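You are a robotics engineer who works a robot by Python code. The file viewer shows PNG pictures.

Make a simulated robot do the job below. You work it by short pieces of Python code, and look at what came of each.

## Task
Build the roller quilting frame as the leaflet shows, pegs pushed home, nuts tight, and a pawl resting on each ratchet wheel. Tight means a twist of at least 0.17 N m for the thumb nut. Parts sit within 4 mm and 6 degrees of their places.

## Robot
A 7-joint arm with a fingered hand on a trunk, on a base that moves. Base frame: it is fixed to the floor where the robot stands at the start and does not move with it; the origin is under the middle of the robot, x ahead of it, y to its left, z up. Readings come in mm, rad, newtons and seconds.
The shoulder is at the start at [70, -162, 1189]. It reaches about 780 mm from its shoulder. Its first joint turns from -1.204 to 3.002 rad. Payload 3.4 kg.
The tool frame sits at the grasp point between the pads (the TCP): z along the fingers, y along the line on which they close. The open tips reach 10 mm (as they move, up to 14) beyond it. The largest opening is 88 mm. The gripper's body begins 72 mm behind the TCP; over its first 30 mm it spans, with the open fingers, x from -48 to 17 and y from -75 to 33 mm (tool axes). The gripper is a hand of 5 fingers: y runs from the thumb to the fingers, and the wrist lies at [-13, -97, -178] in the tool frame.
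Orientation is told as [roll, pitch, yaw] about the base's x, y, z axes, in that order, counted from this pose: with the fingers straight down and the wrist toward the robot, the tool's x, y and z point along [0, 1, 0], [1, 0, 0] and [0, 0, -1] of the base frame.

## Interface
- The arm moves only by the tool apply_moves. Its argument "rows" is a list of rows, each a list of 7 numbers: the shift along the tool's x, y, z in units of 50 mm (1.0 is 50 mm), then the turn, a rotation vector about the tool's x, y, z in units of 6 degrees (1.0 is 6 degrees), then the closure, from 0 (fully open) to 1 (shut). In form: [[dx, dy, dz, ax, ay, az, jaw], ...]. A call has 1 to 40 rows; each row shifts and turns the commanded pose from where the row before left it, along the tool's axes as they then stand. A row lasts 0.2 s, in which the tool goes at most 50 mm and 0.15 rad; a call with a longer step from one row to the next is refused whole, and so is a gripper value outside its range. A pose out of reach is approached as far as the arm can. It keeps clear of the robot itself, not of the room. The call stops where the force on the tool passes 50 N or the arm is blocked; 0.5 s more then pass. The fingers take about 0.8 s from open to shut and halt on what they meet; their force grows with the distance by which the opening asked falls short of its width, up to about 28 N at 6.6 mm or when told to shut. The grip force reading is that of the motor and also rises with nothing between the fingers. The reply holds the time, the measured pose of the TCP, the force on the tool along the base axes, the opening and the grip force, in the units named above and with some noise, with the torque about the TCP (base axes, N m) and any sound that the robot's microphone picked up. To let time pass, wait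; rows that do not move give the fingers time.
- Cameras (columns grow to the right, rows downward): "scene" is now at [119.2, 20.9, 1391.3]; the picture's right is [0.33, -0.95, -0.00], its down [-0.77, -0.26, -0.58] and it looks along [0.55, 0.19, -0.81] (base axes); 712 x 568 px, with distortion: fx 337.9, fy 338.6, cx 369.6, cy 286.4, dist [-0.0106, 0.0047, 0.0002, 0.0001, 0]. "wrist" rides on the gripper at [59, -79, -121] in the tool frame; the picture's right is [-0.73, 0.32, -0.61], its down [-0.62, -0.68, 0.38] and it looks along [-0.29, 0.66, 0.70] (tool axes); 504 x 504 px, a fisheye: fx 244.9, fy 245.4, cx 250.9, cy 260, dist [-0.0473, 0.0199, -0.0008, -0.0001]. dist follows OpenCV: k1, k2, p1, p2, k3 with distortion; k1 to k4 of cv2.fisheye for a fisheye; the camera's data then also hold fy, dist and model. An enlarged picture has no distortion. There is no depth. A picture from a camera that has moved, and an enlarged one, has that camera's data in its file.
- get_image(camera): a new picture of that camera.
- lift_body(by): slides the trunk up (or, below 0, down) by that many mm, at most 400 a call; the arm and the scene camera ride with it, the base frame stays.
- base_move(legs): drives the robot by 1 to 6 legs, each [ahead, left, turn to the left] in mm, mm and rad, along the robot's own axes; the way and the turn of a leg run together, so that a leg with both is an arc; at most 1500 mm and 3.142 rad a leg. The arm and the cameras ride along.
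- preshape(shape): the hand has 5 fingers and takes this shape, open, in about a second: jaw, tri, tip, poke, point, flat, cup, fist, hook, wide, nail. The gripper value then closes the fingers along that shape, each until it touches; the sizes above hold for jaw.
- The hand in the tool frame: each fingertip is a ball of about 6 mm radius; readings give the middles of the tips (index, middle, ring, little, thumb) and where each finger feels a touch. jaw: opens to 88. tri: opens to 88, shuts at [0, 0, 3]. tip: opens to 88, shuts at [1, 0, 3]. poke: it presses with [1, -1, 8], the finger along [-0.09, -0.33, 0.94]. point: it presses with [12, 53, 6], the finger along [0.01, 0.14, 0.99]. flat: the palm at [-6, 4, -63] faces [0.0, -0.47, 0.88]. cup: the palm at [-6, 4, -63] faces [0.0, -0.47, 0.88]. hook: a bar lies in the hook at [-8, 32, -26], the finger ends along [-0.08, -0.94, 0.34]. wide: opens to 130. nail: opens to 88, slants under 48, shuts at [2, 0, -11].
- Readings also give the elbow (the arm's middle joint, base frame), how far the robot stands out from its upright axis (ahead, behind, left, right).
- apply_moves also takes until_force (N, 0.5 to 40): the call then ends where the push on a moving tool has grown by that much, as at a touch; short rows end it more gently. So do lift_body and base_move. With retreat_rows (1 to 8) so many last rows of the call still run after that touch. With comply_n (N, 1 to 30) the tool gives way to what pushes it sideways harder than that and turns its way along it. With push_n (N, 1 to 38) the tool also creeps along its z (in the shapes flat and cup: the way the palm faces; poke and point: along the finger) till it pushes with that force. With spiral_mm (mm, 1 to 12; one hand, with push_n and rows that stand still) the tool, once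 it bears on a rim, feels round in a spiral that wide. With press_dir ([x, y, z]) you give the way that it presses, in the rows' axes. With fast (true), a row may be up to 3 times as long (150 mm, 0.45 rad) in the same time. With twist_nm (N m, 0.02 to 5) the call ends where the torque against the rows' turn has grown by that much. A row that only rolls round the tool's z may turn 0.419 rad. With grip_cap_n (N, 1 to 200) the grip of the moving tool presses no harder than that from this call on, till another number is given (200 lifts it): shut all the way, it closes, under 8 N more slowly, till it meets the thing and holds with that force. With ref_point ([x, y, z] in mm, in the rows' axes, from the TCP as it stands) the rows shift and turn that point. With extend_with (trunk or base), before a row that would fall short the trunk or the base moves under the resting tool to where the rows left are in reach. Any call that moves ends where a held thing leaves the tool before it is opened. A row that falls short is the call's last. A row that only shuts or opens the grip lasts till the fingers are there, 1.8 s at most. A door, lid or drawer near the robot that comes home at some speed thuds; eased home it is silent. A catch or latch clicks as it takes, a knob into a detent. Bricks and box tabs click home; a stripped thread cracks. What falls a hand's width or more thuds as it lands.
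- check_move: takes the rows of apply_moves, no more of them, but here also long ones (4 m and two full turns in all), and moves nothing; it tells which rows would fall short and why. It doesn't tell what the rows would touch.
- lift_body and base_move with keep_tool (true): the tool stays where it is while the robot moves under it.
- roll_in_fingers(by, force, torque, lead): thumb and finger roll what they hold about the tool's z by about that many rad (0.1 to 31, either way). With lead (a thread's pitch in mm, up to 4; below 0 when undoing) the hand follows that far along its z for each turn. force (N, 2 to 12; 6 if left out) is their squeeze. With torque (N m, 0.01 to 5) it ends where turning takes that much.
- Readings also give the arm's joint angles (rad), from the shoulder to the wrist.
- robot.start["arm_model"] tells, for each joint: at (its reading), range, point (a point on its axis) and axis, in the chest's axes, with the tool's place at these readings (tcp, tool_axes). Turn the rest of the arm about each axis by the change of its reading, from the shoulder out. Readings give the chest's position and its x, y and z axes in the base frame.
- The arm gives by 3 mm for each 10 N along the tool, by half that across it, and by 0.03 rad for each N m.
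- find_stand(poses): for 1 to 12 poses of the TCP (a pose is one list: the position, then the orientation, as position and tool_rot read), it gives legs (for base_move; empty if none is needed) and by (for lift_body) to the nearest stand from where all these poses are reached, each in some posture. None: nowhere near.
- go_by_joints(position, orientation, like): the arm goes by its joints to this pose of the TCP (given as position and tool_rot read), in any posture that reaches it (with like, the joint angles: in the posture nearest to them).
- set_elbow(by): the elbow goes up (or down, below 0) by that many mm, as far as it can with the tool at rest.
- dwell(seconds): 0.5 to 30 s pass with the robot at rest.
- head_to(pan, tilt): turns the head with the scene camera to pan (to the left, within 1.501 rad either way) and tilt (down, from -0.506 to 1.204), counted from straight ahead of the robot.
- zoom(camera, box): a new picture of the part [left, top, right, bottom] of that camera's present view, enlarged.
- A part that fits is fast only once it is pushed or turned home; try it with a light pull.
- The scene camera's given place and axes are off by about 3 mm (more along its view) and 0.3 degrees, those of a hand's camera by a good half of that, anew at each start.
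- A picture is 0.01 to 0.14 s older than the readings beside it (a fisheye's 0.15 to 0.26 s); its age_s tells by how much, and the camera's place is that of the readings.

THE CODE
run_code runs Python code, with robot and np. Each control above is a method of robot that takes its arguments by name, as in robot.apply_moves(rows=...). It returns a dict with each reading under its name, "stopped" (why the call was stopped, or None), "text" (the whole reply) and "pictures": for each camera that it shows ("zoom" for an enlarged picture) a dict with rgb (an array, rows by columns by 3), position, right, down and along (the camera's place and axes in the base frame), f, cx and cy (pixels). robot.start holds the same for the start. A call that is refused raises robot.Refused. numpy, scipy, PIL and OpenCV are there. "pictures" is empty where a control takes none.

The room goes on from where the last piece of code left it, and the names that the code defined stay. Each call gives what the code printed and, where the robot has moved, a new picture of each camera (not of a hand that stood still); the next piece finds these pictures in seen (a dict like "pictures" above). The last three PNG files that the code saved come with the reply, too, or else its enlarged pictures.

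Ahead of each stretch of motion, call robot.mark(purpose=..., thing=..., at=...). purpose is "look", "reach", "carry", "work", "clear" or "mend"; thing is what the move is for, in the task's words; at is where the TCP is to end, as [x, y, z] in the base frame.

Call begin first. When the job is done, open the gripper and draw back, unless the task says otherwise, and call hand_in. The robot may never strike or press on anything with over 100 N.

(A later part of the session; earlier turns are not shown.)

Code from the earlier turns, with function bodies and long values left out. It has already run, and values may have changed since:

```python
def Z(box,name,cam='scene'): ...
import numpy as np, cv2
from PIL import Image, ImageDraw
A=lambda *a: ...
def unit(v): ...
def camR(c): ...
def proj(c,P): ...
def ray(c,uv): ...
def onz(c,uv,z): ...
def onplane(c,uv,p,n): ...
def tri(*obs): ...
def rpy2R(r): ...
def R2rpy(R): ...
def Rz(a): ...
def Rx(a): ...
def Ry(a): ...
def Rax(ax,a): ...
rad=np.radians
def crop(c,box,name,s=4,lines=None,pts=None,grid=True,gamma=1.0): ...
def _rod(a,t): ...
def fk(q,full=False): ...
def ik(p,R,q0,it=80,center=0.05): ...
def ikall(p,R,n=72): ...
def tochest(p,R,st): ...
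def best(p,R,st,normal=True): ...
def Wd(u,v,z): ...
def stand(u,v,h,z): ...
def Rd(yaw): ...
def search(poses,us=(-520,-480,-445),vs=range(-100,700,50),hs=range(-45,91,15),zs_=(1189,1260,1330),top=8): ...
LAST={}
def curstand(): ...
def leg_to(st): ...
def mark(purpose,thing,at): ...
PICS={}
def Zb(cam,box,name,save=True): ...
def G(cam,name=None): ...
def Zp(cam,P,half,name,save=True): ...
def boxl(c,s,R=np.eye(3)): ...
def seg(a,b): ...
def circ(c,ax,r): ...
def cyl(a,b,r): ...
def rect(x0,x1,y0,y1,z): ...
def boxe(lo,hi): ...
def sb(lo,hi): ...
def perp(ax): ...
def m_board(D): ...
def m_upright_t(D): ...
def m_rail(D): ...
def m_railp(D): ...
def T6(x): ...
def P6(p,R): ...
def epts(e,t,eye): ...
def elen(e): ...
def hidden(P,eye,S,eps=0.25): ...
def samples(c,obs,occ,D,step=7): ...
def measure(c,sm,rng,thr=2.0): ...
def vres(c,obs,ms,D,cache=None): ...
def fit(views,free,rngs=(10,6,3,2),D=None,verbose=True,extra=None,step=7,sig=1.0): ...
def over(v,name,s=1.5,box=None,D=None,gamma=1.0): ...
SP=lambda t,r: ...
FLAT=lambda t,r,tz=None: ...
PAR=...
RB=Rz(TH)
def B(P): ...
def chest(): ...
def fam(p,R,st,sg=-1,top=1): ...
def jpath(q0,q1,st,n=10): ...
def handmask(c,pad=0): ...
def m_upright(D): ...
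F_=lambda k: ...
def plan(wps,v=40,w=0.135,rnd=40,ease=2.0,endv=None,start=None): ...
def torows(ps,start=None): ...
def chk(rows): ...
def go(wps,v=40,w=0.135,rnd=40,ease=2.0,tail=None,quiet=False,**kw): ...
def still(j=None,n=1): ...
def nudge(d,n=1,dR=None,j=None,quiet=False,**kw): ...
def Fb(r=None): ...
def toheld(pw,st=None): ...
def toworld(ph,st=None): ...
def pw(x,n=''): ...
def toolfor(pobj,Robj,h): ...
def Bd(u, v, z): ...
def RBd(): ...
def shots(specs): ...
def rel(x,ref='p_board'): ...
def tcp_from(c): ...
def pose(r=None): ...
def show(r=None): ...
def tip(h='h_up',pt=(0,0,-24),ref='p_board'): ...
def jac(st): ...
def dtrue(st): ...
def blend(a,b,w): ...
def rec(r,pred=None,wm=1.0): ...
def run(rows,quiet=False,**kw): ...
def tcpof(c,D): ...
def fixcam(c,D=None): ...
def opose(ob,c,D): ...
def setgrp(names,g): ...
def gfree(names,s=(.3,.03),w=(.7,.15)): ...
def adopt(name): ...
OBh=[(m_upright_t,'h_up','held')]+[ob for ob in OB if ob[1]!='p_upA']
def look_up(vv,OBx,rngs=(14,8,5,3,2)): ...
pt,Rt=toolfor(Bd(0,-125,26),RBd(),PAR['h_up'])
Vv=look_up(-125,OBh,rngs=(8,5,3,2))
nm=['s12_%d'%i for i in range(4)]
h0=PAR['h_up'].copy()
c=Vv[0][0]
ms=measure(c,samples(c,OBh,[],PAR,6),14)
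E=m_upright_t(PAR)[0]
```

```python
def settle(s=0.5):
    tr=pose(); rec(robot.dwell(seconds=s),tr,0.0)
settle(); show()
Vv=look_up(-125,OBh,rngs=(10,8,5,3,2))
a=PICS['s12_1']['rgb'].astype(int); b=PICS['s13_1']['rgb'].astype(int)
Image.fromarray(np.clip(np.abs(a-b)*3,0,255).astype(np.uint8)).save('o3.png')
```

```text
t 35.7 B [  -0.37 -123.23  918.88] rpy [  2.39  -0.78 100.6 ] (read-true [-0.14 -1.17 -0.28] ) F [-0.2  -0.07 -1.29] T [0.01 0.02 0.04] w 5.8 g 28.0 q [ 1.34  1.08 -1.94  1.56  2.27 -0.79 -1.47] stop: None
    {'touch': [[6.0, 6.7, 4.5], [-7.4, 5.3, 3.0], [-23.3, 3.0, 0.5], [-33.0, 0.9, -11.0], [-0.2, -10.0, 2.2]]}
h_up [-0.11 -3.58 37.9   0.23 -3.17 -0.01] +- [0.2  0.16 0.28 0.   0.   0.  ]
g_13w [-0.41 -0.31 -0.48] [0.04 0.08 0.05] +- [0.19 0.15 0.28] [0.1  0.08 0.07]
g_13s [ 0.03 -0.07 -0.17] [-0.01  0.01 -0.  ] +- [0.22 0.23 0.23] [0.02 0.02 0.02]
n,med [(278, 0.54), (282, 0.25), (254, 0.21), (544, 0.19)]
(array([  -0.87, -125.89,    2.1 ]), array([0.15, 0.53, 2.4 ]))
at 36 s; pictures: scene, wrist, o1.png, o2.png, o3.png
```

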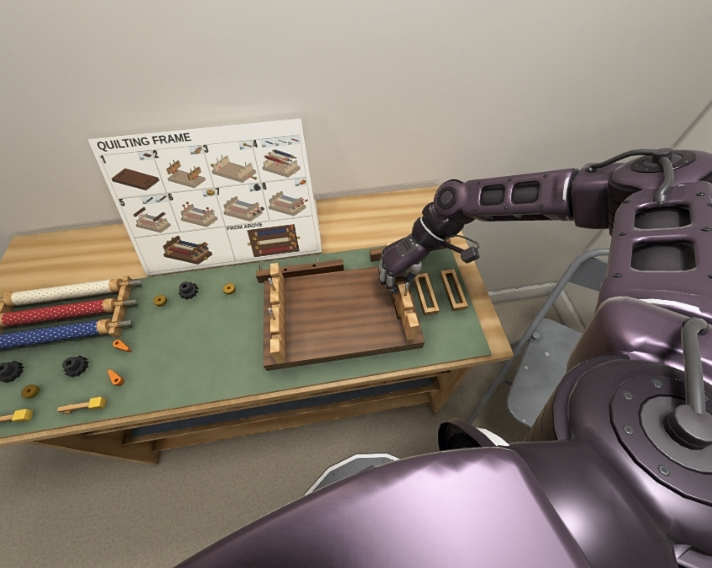

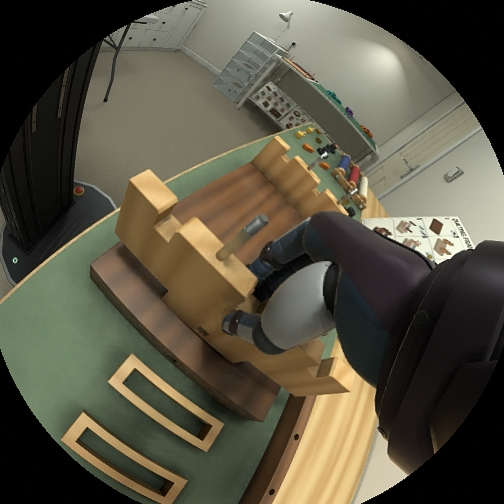

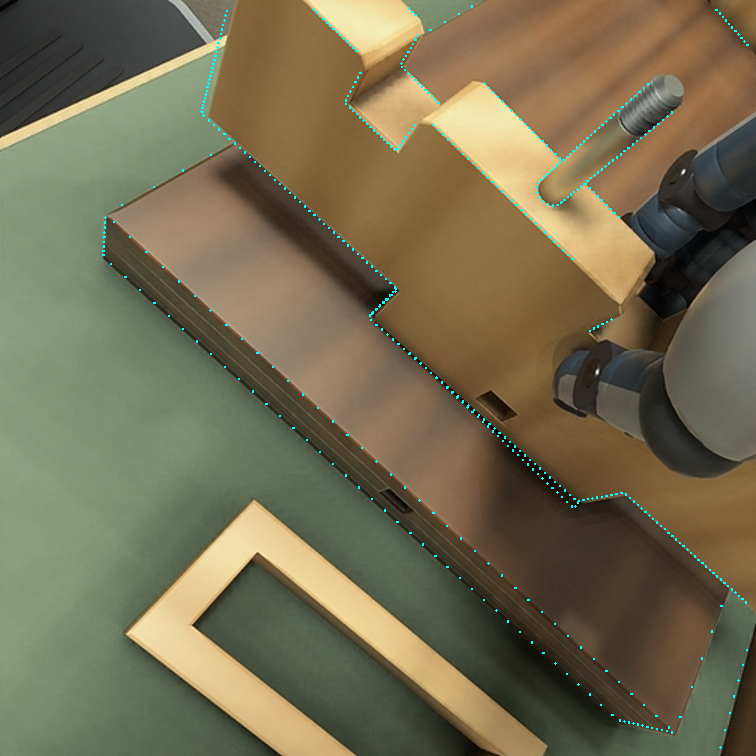

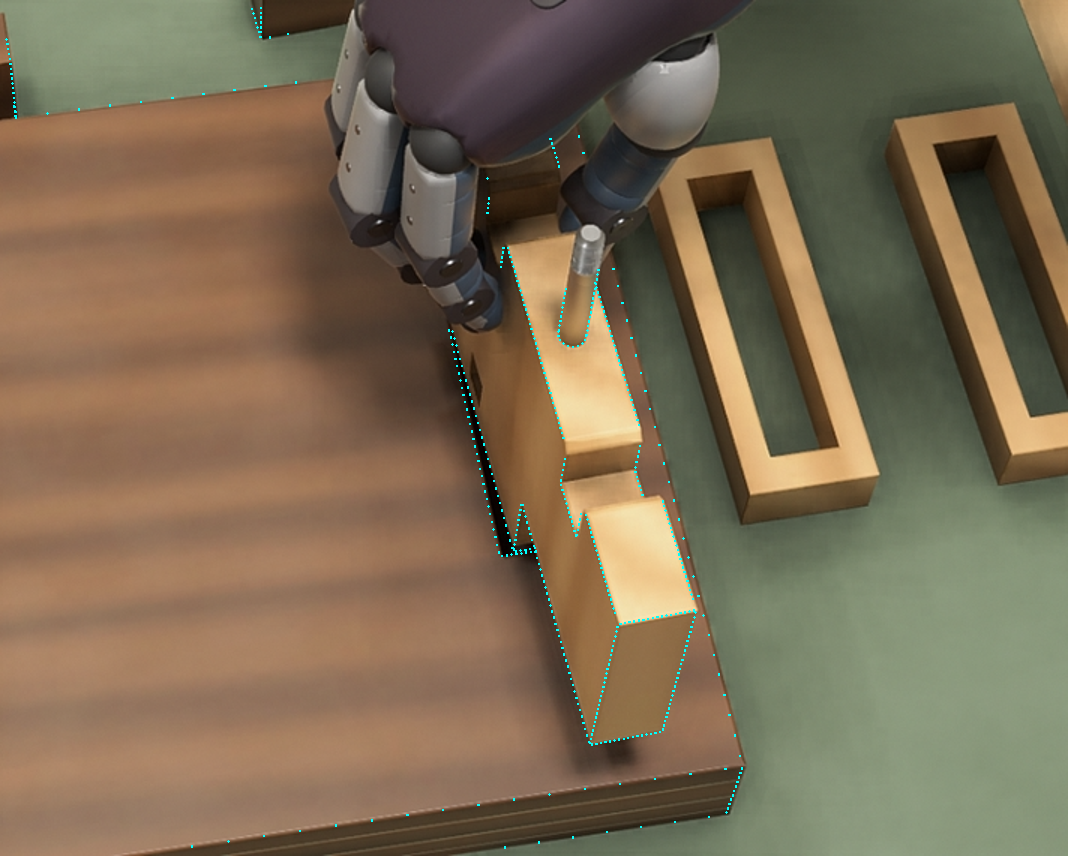

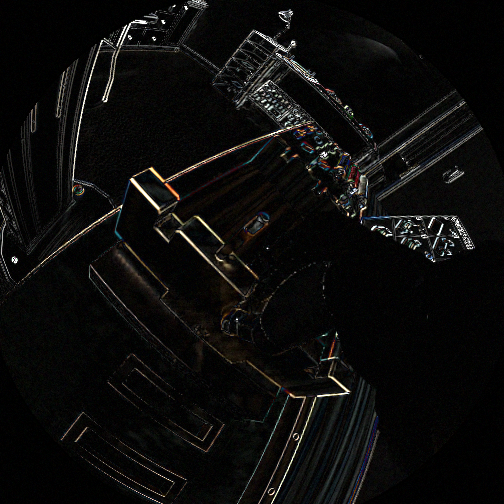

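```python
p,R=T6(PAR['h_up']); piv=A(0,-3.3,3); Q=Rz(rad(-1.7)); PAR['h_up']=P6(piv+Q@(p-piv),Q@R); print(tip())
pt,Rt=toolfor(Bd(0,-125,25.7),RBd(),PAR['h_up'])
go([(pt,Rt,1)],v=5,w=0.04,tail=still(1,5)); print(LAST['fingertips'])
Vv=look_up(-125,OBh,rngs=(10,8,5,3,2))
```

```text
(array([  -0.86, -125.86,    2.1 ]), array([0.23, 0.51, 4.1 ]))
t 37.8 B [  -0.3  -122.39  917.89] rpy [ 1.99 -0.54 96.57] (read-true [-0.6   0.43 -0.89] ) F [ 0.04 -0.14 -1.68] T [ 0.01 -0.01  0.01] w 5.8 g 28.4 q [ 1.35  1.09 -1.96  1.59  2.24 -0.73 -1.39] stop: None
    {'touch': [[5.8, 6.3, 4.2], [-7.7, 5.2, 2.7], [-23.4, 3.1, -0.1], [-33.9, 1.0, -11.4], [-0.2, -10.2, 1.4]]}
[[6.0, 8.9, 4.6], [-7.7, 8.4, 3.2], [-23.0, 7.0, -0.1], [-34.0, 5.3, -11.2], [0.3, -13.8, 2.7]]
h_up [-0.7  -3.53 38.24 -0.2   3.1   0.01] +- [0.16 0.15 0.27 0.   0.   0.  ]
g_14w [ 0.42  0.44 -0.27] [-0.02 -0.02  0.01] +- [0.18 0.14 0.28] [0.1  0.08 0.07]
g_14s [ 0.03 -0.07 -0.18] [-0.01  0.01 -0.  ] +- [0.22 0.23 0.23] [0.02 0.02 0.02]
n,med [(286, 0.31), (296, 0.24), (242, 0.21), (533, 0.2)]
(array([   1.04, -124.57,    0.96]), array([-0.07,  0.06, -0.65]))
at 38 s; pictures: scene, wrist, o1.png, o2.png
```

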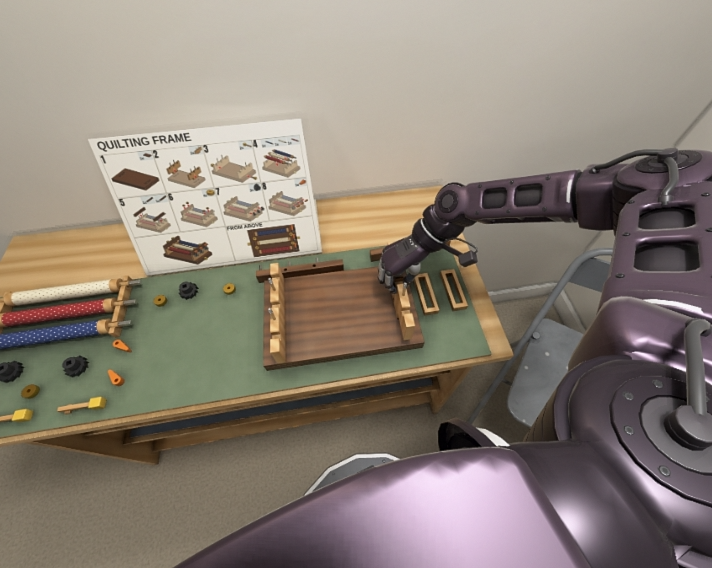

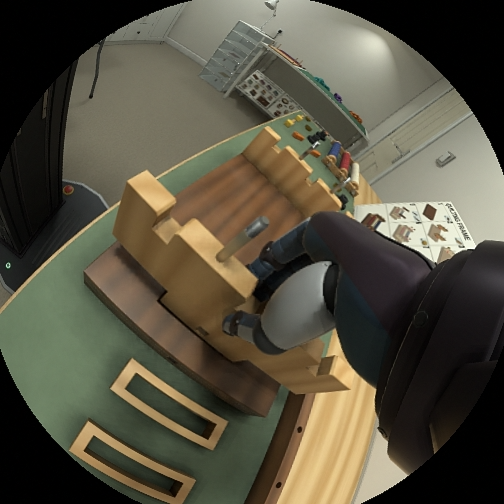

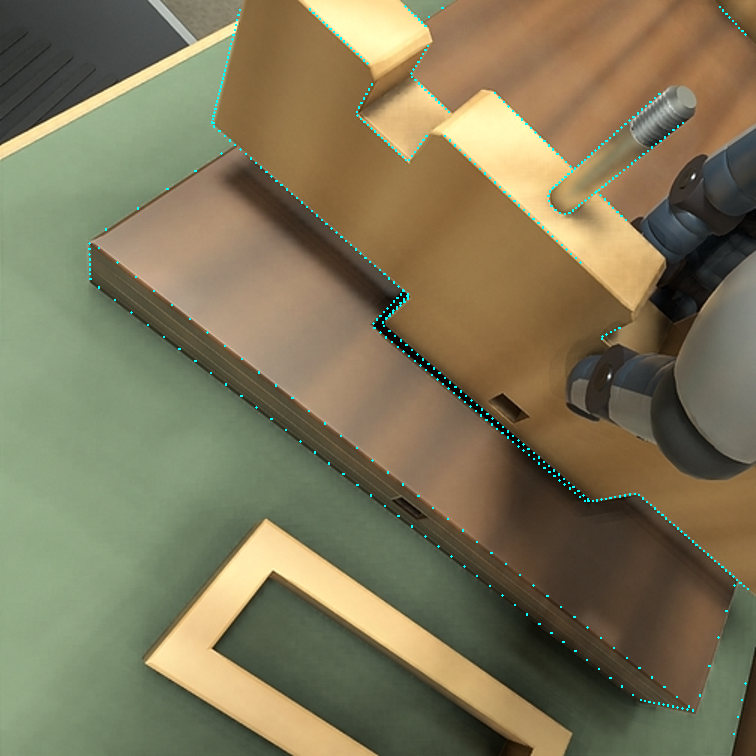

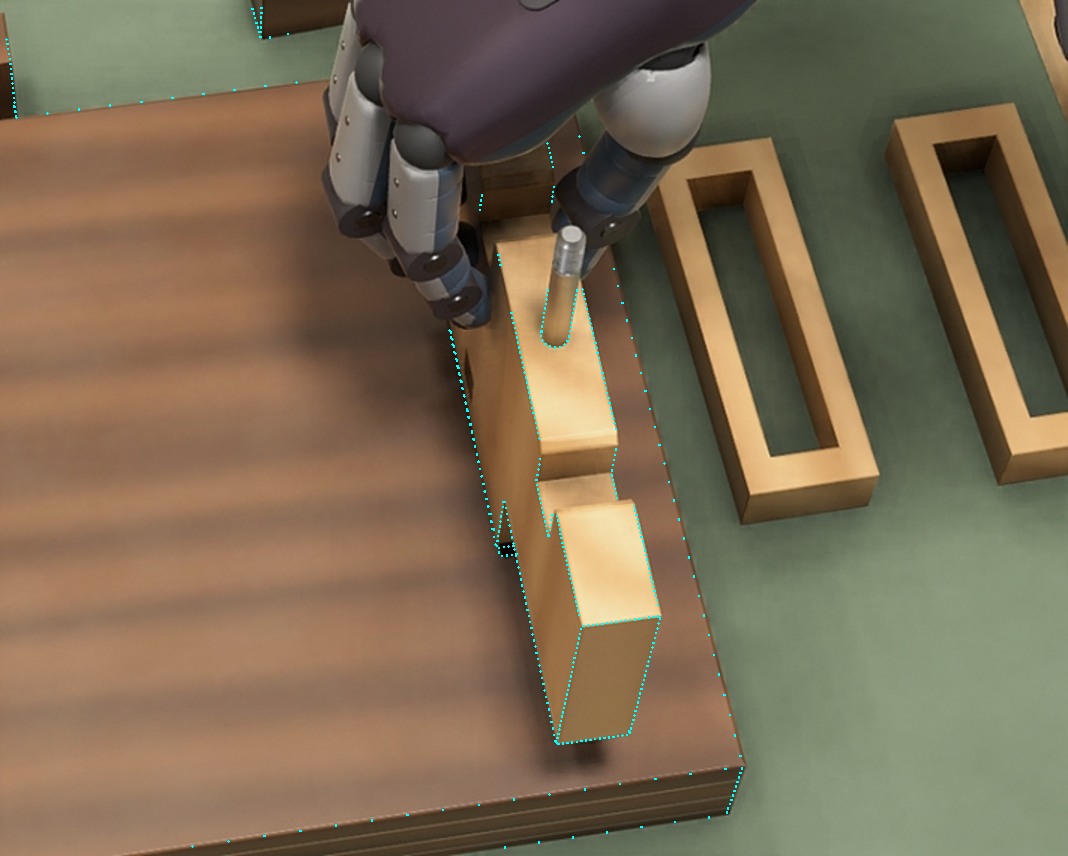

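```python
mark('work','upright',Wd(0,-122,893))
pt,Rt=toolfor(Bd(0.1,-125,24.7),RBd(),PAR['h_up'])
ps=[(pt,Rt,1),(pt,Rt,1)]+[(pt+A(0,0,-z),Rt,1) for z in (1,2.5,5,9,13,17,21,25,28.5)]
run(torows(ps),until_force=8); print(tip())
```

```text
t 39.7 B [  -0.41 -123.21  915.54] rpy [ 2.08 -0.4  97.24] (read-true [-0.28 -0.13 -0.14] ) F [-0.33  0.38  0.2 ] T [ 0.02 -0.02  0.01] w 5.8 g 27.3 q [ 1.33  1.09 -1.94  1.58  2.23 -0.74 -1.4 ] stop: stopped in row 7: the force on the tool changed by as much as was asked; the commanded pose now lies on the row's line, as far along as the tool got
    {'touch': [[5.7, 7.0, 3.8], [-8.3, 4.9, 3.1], [-24.0, 3.2, 0.0], [-33.9, 2.8, -11.1], [-0.4, -9.9, 1.6]], 'stopped in row 7': "the force on the tool changed by as much as was asked; the commanded pose now lies on the row's line, as far along as the tool got"}
(array([   0.37, -125.87,   -1.1 ]), array([-0.2 ,  0.15,  0.01]))
at 40 s; pictures: scene, wrist
```

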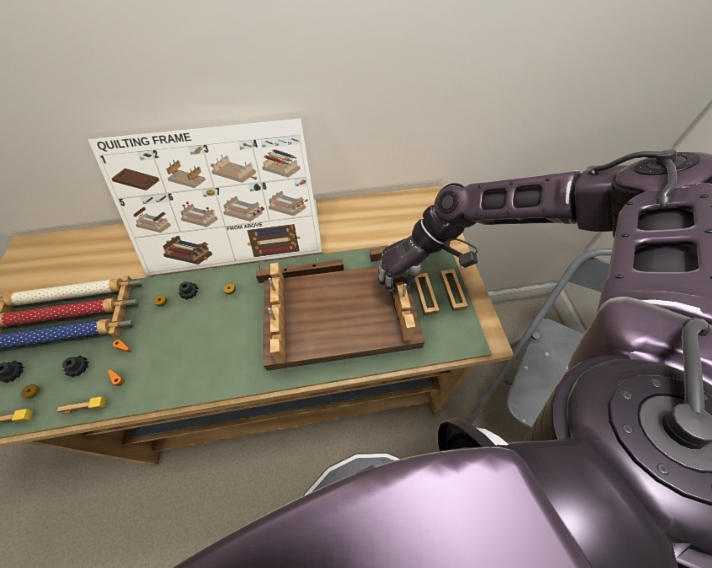

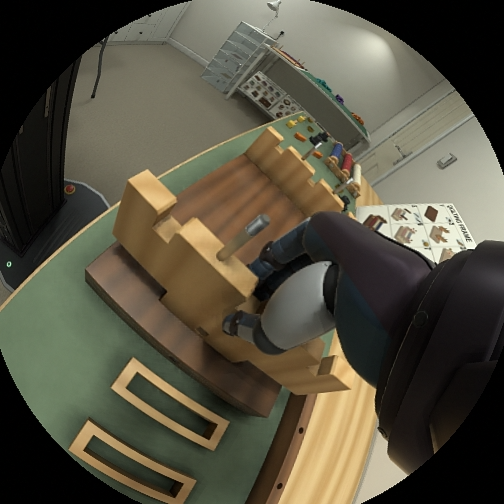

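```python
Vv=look_up(-125,OBh,rngs=(8,5,3,2))
```

```text
h_up [-0.51 -4.02 37.8  -0.21  3.1   0.03] +- [0.16 0.15 0.27 0.   0.   0.  ]
g_15w [-0.08  0.58 -0.15] [ 0.08 -0.03 -0.08] +- [0.2  0.14 0.29] [0.1  0.09 0.07]
g_15s [ 0.14 -0.1  -0.18] [-0.02 -0.    0.  ] +- [0.22 0.23 0.23] [0.02 0.02 0.02]
n,med [(251, 0.35), (283, 0.26), (237, 0.17), (538, 0.18)]
(array([   0.4 , -126.04,   -0.8 ]), array([-0.91, -0.04, -0.33]))
at 40 s; pictures: o1.png, o2.png
```

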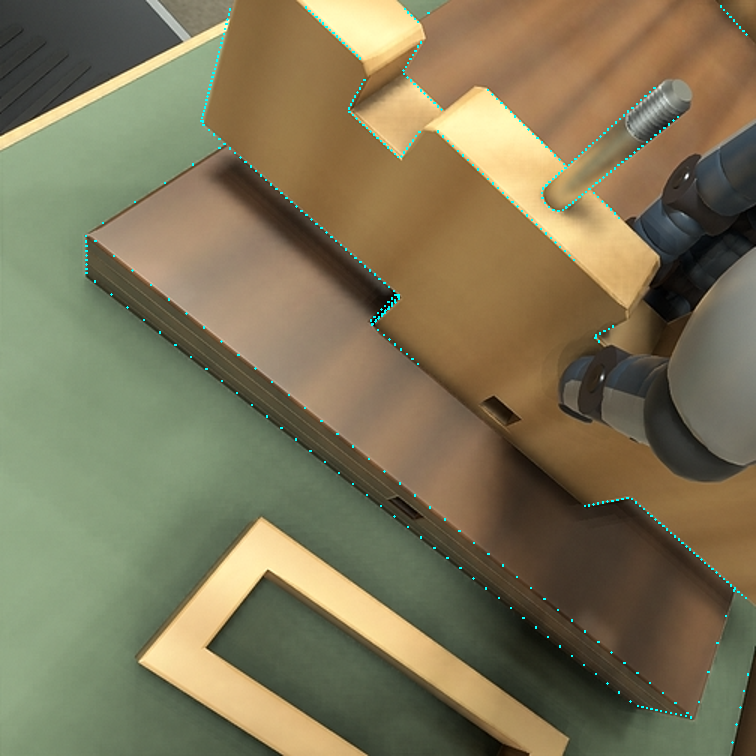

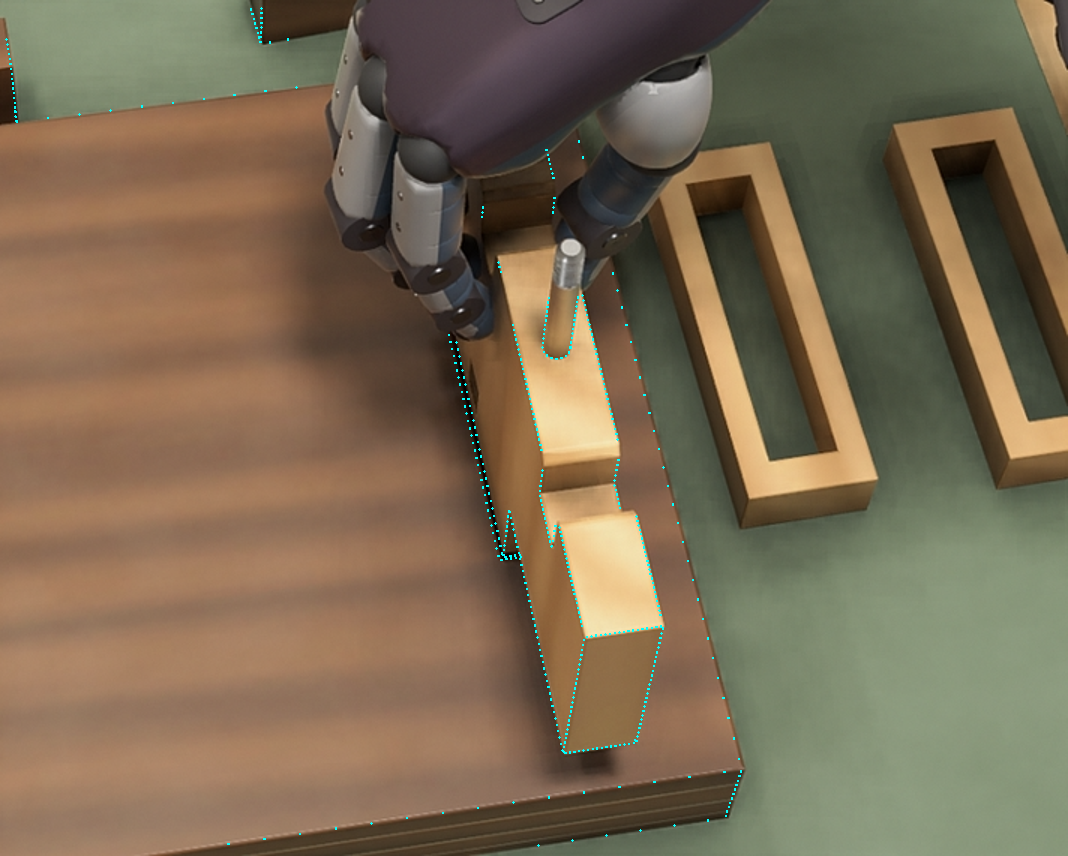

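```python
nudge((-0.2,0.9,-0.3),n=2,dR=(0,0,0.3)); print(tip()); Vv=look_up(-125,OBh,rngs=(8,5,3,2))
```

```text
t 40.3 B [  -0.6  -121.84  915.13] rpy [ 2.03 -0.46 97.44] (read-true [-0.52 -1.11  0.17] ) F [ 1.8  -0.18  2.  ] T [-0.03  0.01 -0.04] w 5.8 g 28.0 q [ 1.33  1.09 -1.94  1.59  2.23 -0.73 -1.4 ] stop: None
    {'touch': [[5.9, 6.6, 3.8], [-7.6, 5.3, 3.4], [-23.8, 3.5, -0.1], [-34.3, 1.2, -10.6], [0.0, -9.5, 1.2]]}
(array([   0.18, -125.26,   -1.07]), array([-0.92, -0.04, -0.05]))
h_up [-0.75 -4.41 37.74 -0.2   3.1   0.04] +- [0.16 0.15 0.27 0.   0.   0.  ]
g_16w [-0.29 -0.22  0.14] [ 0.02  0.01 -0.18] +- [0.18 0.14 0.27] [0.1  0.08 0.07]
g_16s [ 0.05 -0.08 -0.17] [-0.01  0.01  0.  ] +- [0.22 0.23 0.23] [0.02 0.02 0.02]
n,med [(255, 0.39), (284, 0.27), (240, 0.17), (534, 0.2)]
(array([   0.16, -125.92,   -0.88]), array([-1.3 , -0.13, -0.2 ]))
at 40 s; pictures: scene, wrist, o1.png, o2.png
```

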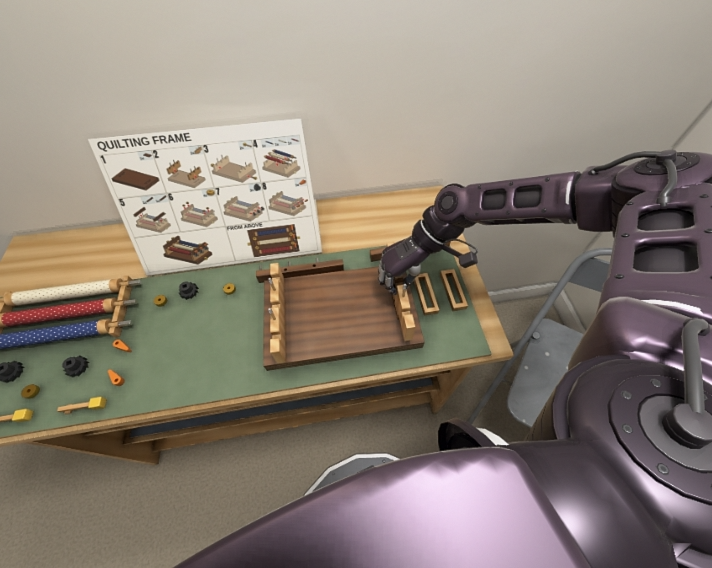

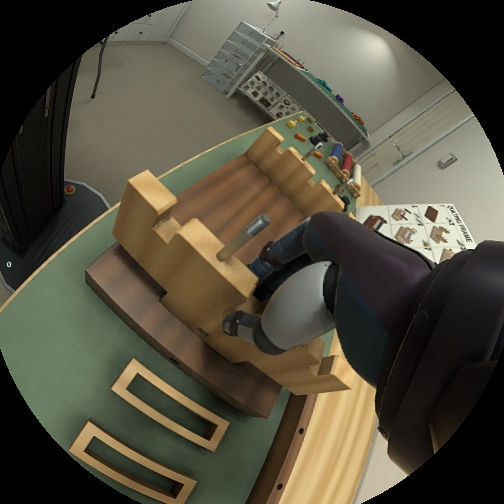

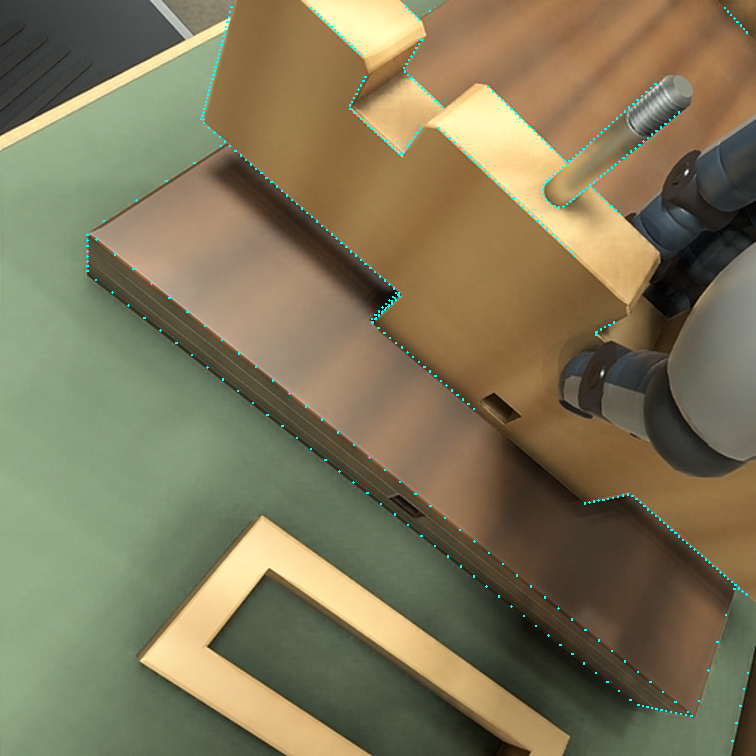

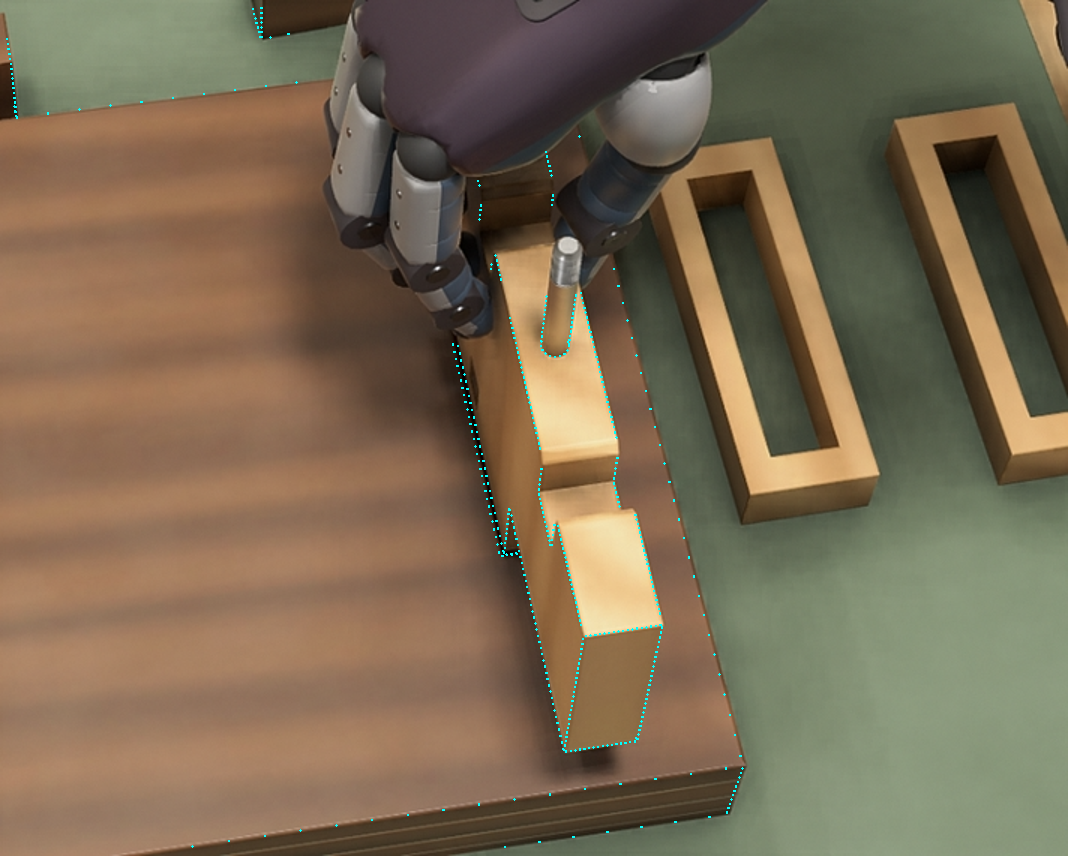

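```python
nudge((0,0,1.3),n=1); print(tip()); Vv=look_up(-125,OBh,rngs=(8,5,3,2))
```

```text
t 40.7 B [  -0.94 -122.07  916.52] rpy [ 2.05 -0.48 97.26] (read-true [-0.35 -0.74 -0.42] ) F [ 0.01 -0.92 -0.1 ] T [-0.02 -0.02  0.01] w 5.8 g 28.1 q [ 1.33  1.09 -1.94  1.59  2.23 -0.74 -1.4 ] stop: None
    {'touch': [[5.8, 6.8, 4.0], [-7.5, 5.5, 2.2], [-23.0, 3.1, -0.3], [-33.4, 2.8, -10.1], [-0.2, -9.6, 1.7]]}
(array([   0.14, -126.01,    0.36]), array([-1.31, -0.11, -0.2 ]))
h_up [-0.79 -4.25 38.   -0.2   3.1   0.05] +- [0.15 0.14 0.27 0.   0.   0.  ]
g_17w [-0.36 -0.2  -0.48] [-0.02  0.04 -0.1 ] +- [0.19 0.15 0.29] [0.1  0.08 0.07]
g_17s [ 0.06 -0.09 -0.16] [-0.01  0.   -0.  ] +- [0.22 0.23 0.23] [0.02 0.02 0.02]
n,med [(261, 0.45), (286, 0.25), (235, 0.16), (535, 0.2)]
(array([  -0.31, -125.97,   -0.38]), array([-1.33, -0.06, -0.27]))
at 41 s; pictures: scene, wrist, o1.png, o2.png
```

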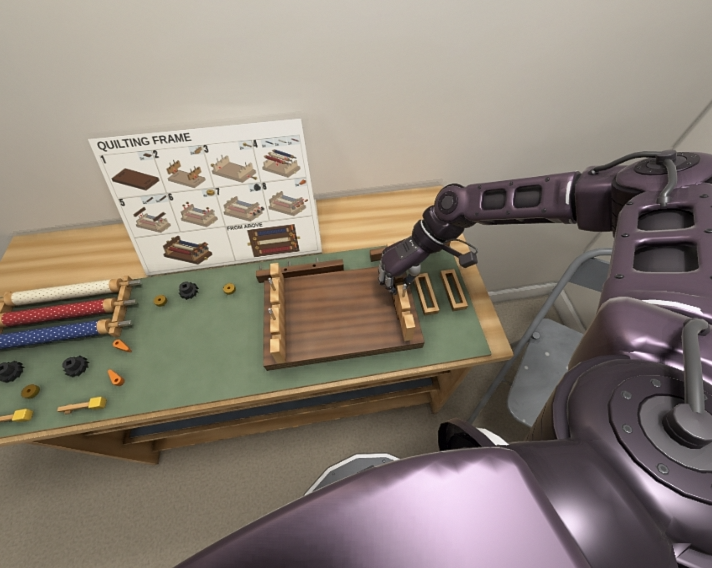

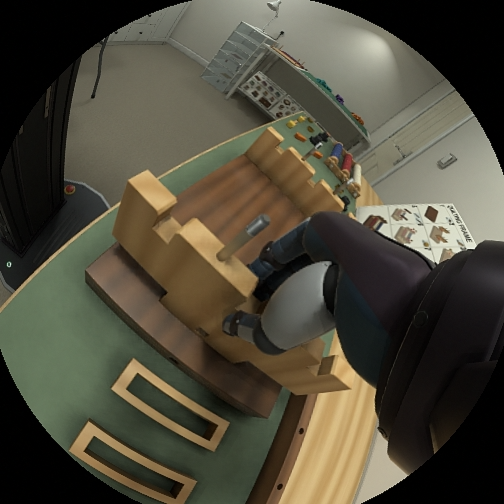

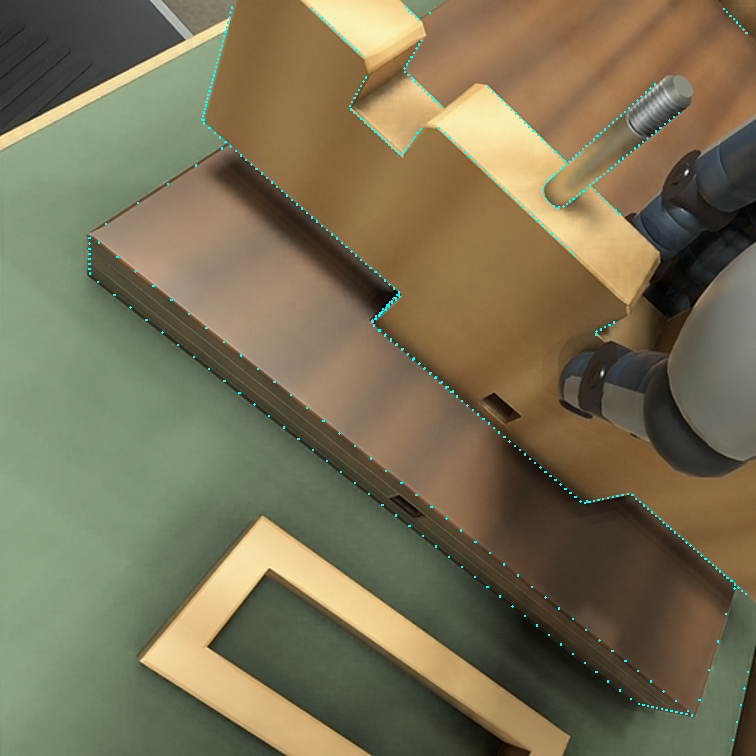

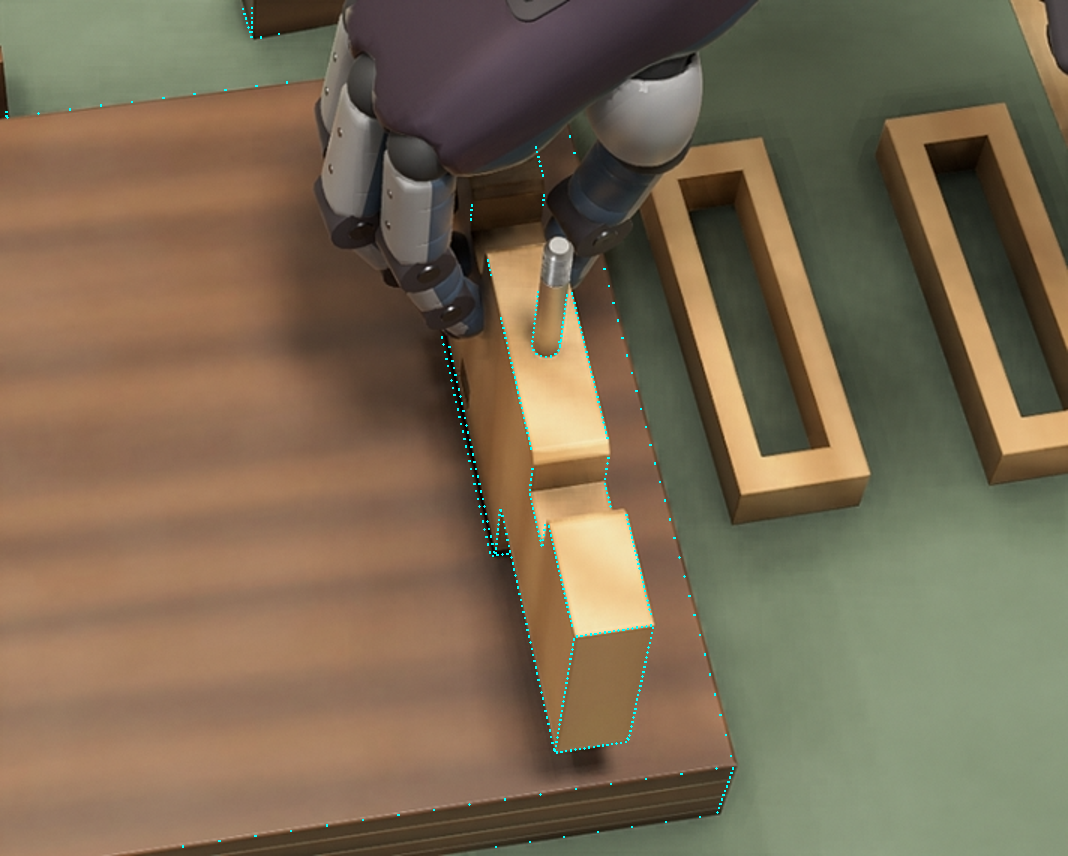

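```python
nudge((0.2,-0.1,1.1),n=2,dR=(0.8,0,0.2)); print(tip()); settle(); Vv=look_up(-125,OBh,rngs=(8,5,3,2))
```

```text
t 41.5 B [  -1.13 -122.33  917.17] rpy [ 2.01 -1.29 97.4 ] (read-true [-0.26 -0.45  0.73] ) F [-0.77 -0.24 -2.3 ] T [0.   0.02 0.02] w 5.8 g 27.8 q [ 1.32  1.1  -1.93  1.58  2.25 -0.75 -1.43] stop: None
    {'touch': [[5.5, 6.7, 4.2], [-8.7, 5.5, 2.7], [-23.0, 2.9, -0.1], [-34.4, 1.3, -11.1], [0.7, -10.0, 2.2]]}
(array([  -0.1 , -125.22,    0.7 ]), array([-0.5 , -0.04, -0.03]))
h_up [-0.62 -3.81 37.98 -0.2   3.1   0.02] +- [0.16 0.15 0.28 0.   0.   0.  ]
g_18w [-0.18  0.16 -0.04] [ 0.06 -0.03  0.08] +- [0.18 0.15 0.28] [0.1  0.08 0.07]
g_18s [ 0.07 -0.07 -0.16] [-0.01  0.   -0.  ] +- [0.22 0.23 0.23] [0.02 0.02 0.02]
n,med [(288, 0.42), (296, 0.26), (242, 0.17), (538, 0.2)]
(array([  -0.5 , -124.24,    0.7 ]), array([0.31, 0.09, 0.18]))
at 42 s; pictures: scene, wrist, o1.png, o2.png
```

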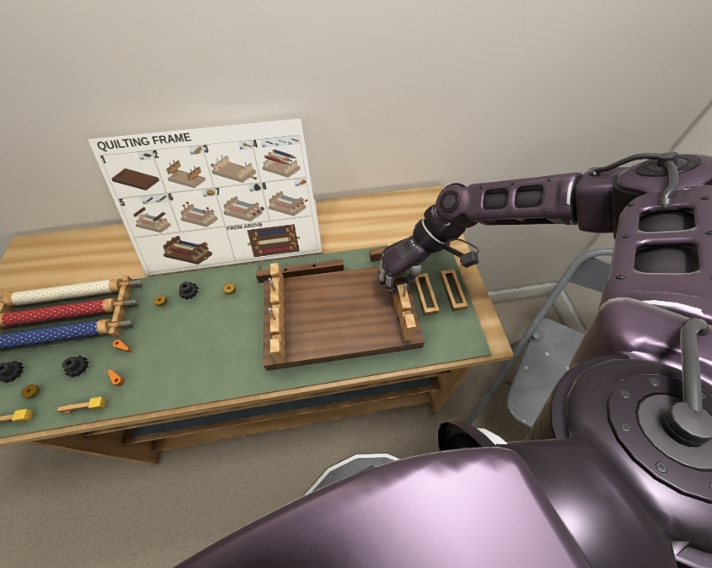

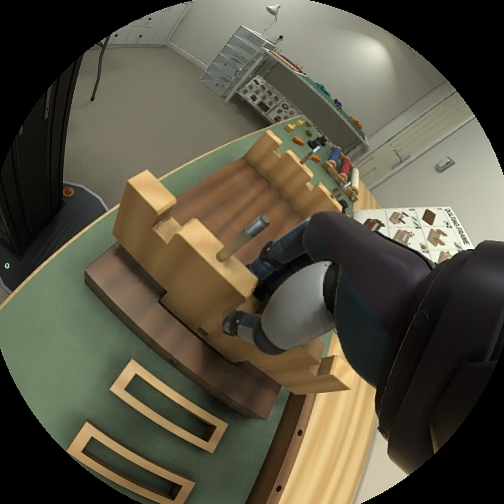

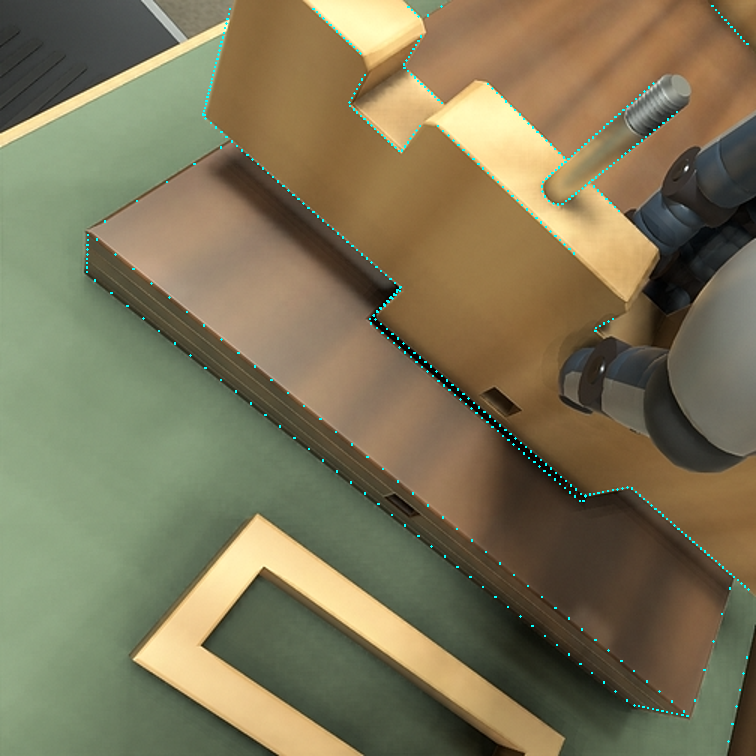

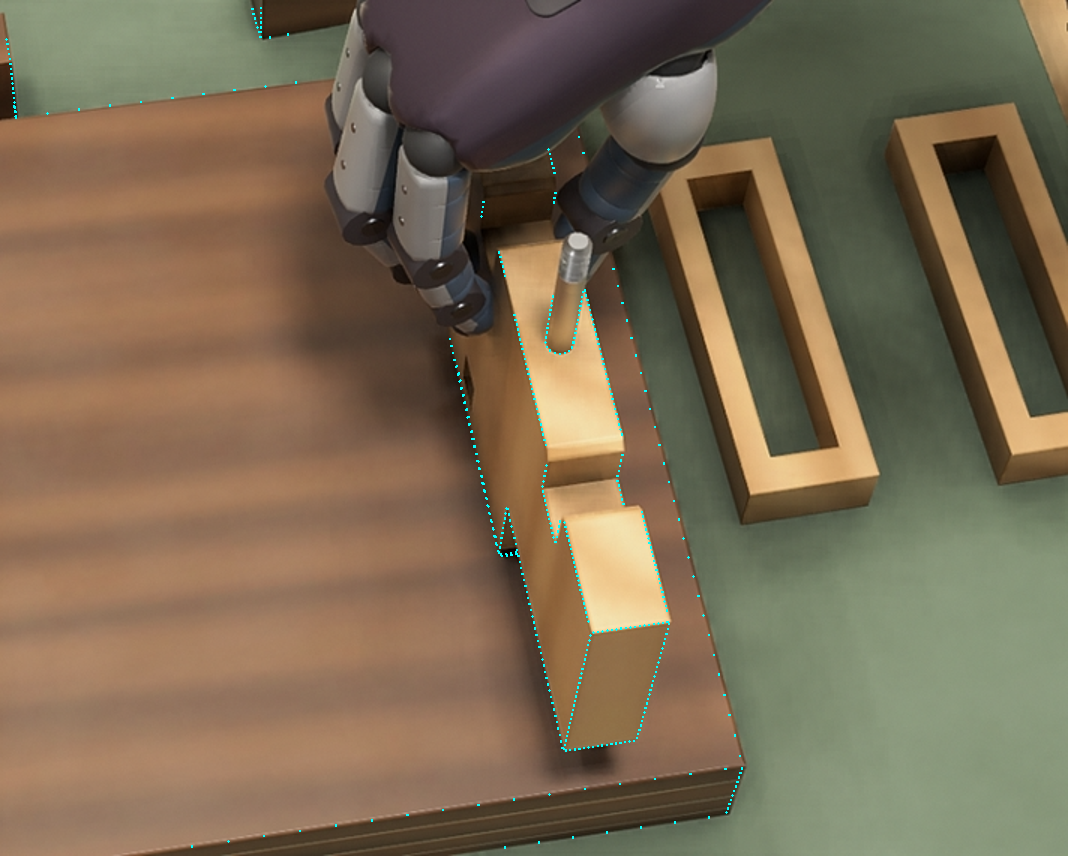

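```python
p,R=pose(); d=RB@A(0.4,-0.4,0)
ps=[(p+d+A(0,0,-z),R,1) for z in (0.3,1.0,1.8,2.6,3.6,5)]
r=run(torows(ps),until_force=2.5); print(tip())
if not r['stopped'] and Fb()[2]<0.5:
    nudge((0,0,-23.5),n=7,until_force=10); print(tip())
```

```text
t 43.8 B [  -0.35 -123.05  915.83] rpy [ 2.08 -1.48 97.69] (read-true [-0.25  0.09 -0.53] ) F [ 0.04  1.12 -1.2 ] T [0.01 0.01 0.  ] w 5.8 g 28.0 q [ 1.32  1.1  -1.92  1.58  2.25 -0.75 -1.44] stop: stopped in row 6: the force on the tool changed by as much as was asked; the commanded pose now lies on the row's line, as far along as the tool got
    {'touch': [[4.9, 7.2, 2.7], [-8.6, 3.7, 2.7], [-21.1, 2.3, 0.3], [-34.7, 0.8, -10.5], [0.8, -10.0, 2.0]], 'stopped in row 6': "the force on the tool changed by as much as was asked; the commanded pose now lies on the row's line, as far along as the tool got"}
(array([   0.29, -125.02,   -0.62]), array([0.43, 0.22, 0.38]))
at 44 s; pictures: scene, wrist
```

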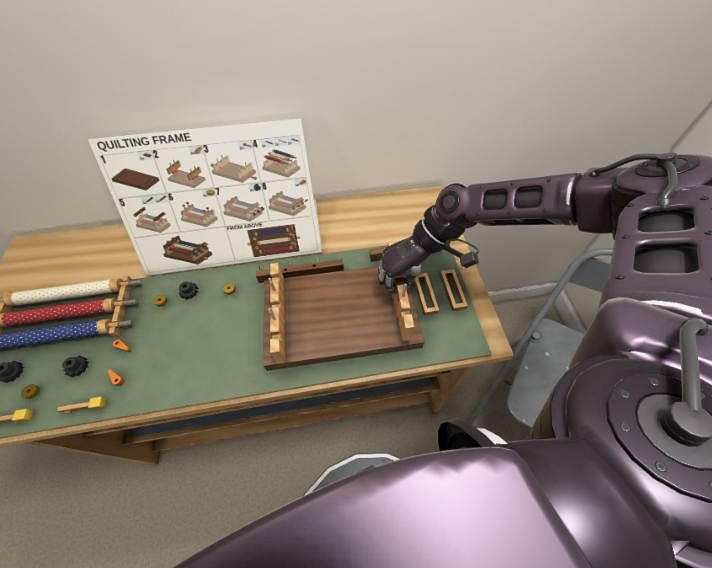

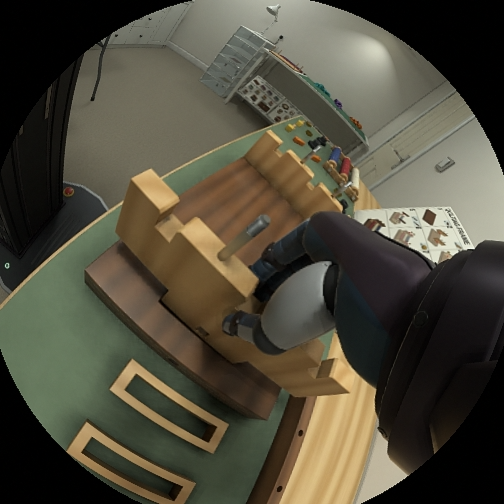

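```python
print(LAST['fingertips']); Vv=look_up(-125,OBh,rngs=(12,8,5,3,2))
```

```text
[[3.7, 8.1, 3.0], [-10.4, 7.9, 2.7], [-22.7, 6.6, -0.3], [-35.0, 3.2, -11.6], [0.3, -13.8, 2.7]]
h_up [-1.05 -3.6  38.01 -0.25  3.09  0.01] +- [0.16 0.16 0.28 0.   0.   0.  ]
g_19w [-0.67  0.79 -0.15] [ 0.09 -0.08 -0.05] +- [0.18 0.14 0.27] [0.1  0.09 0.07]
g_19s [ 0.06 -0.07 -0.17] [-0.01  0.01  0.  ] +- [0.22 0.23 0.23] [0.02 0.02 0.02]
n,med [(286, 0.34), (295, 0.29), (207, 0.17), (515, 0.18)]
(array([   0.38, -123.6 ,   -0.81]), array([ 0.88, -0.03, -1.45]))
at 44 s; pictures: o1.png, o2.png
```

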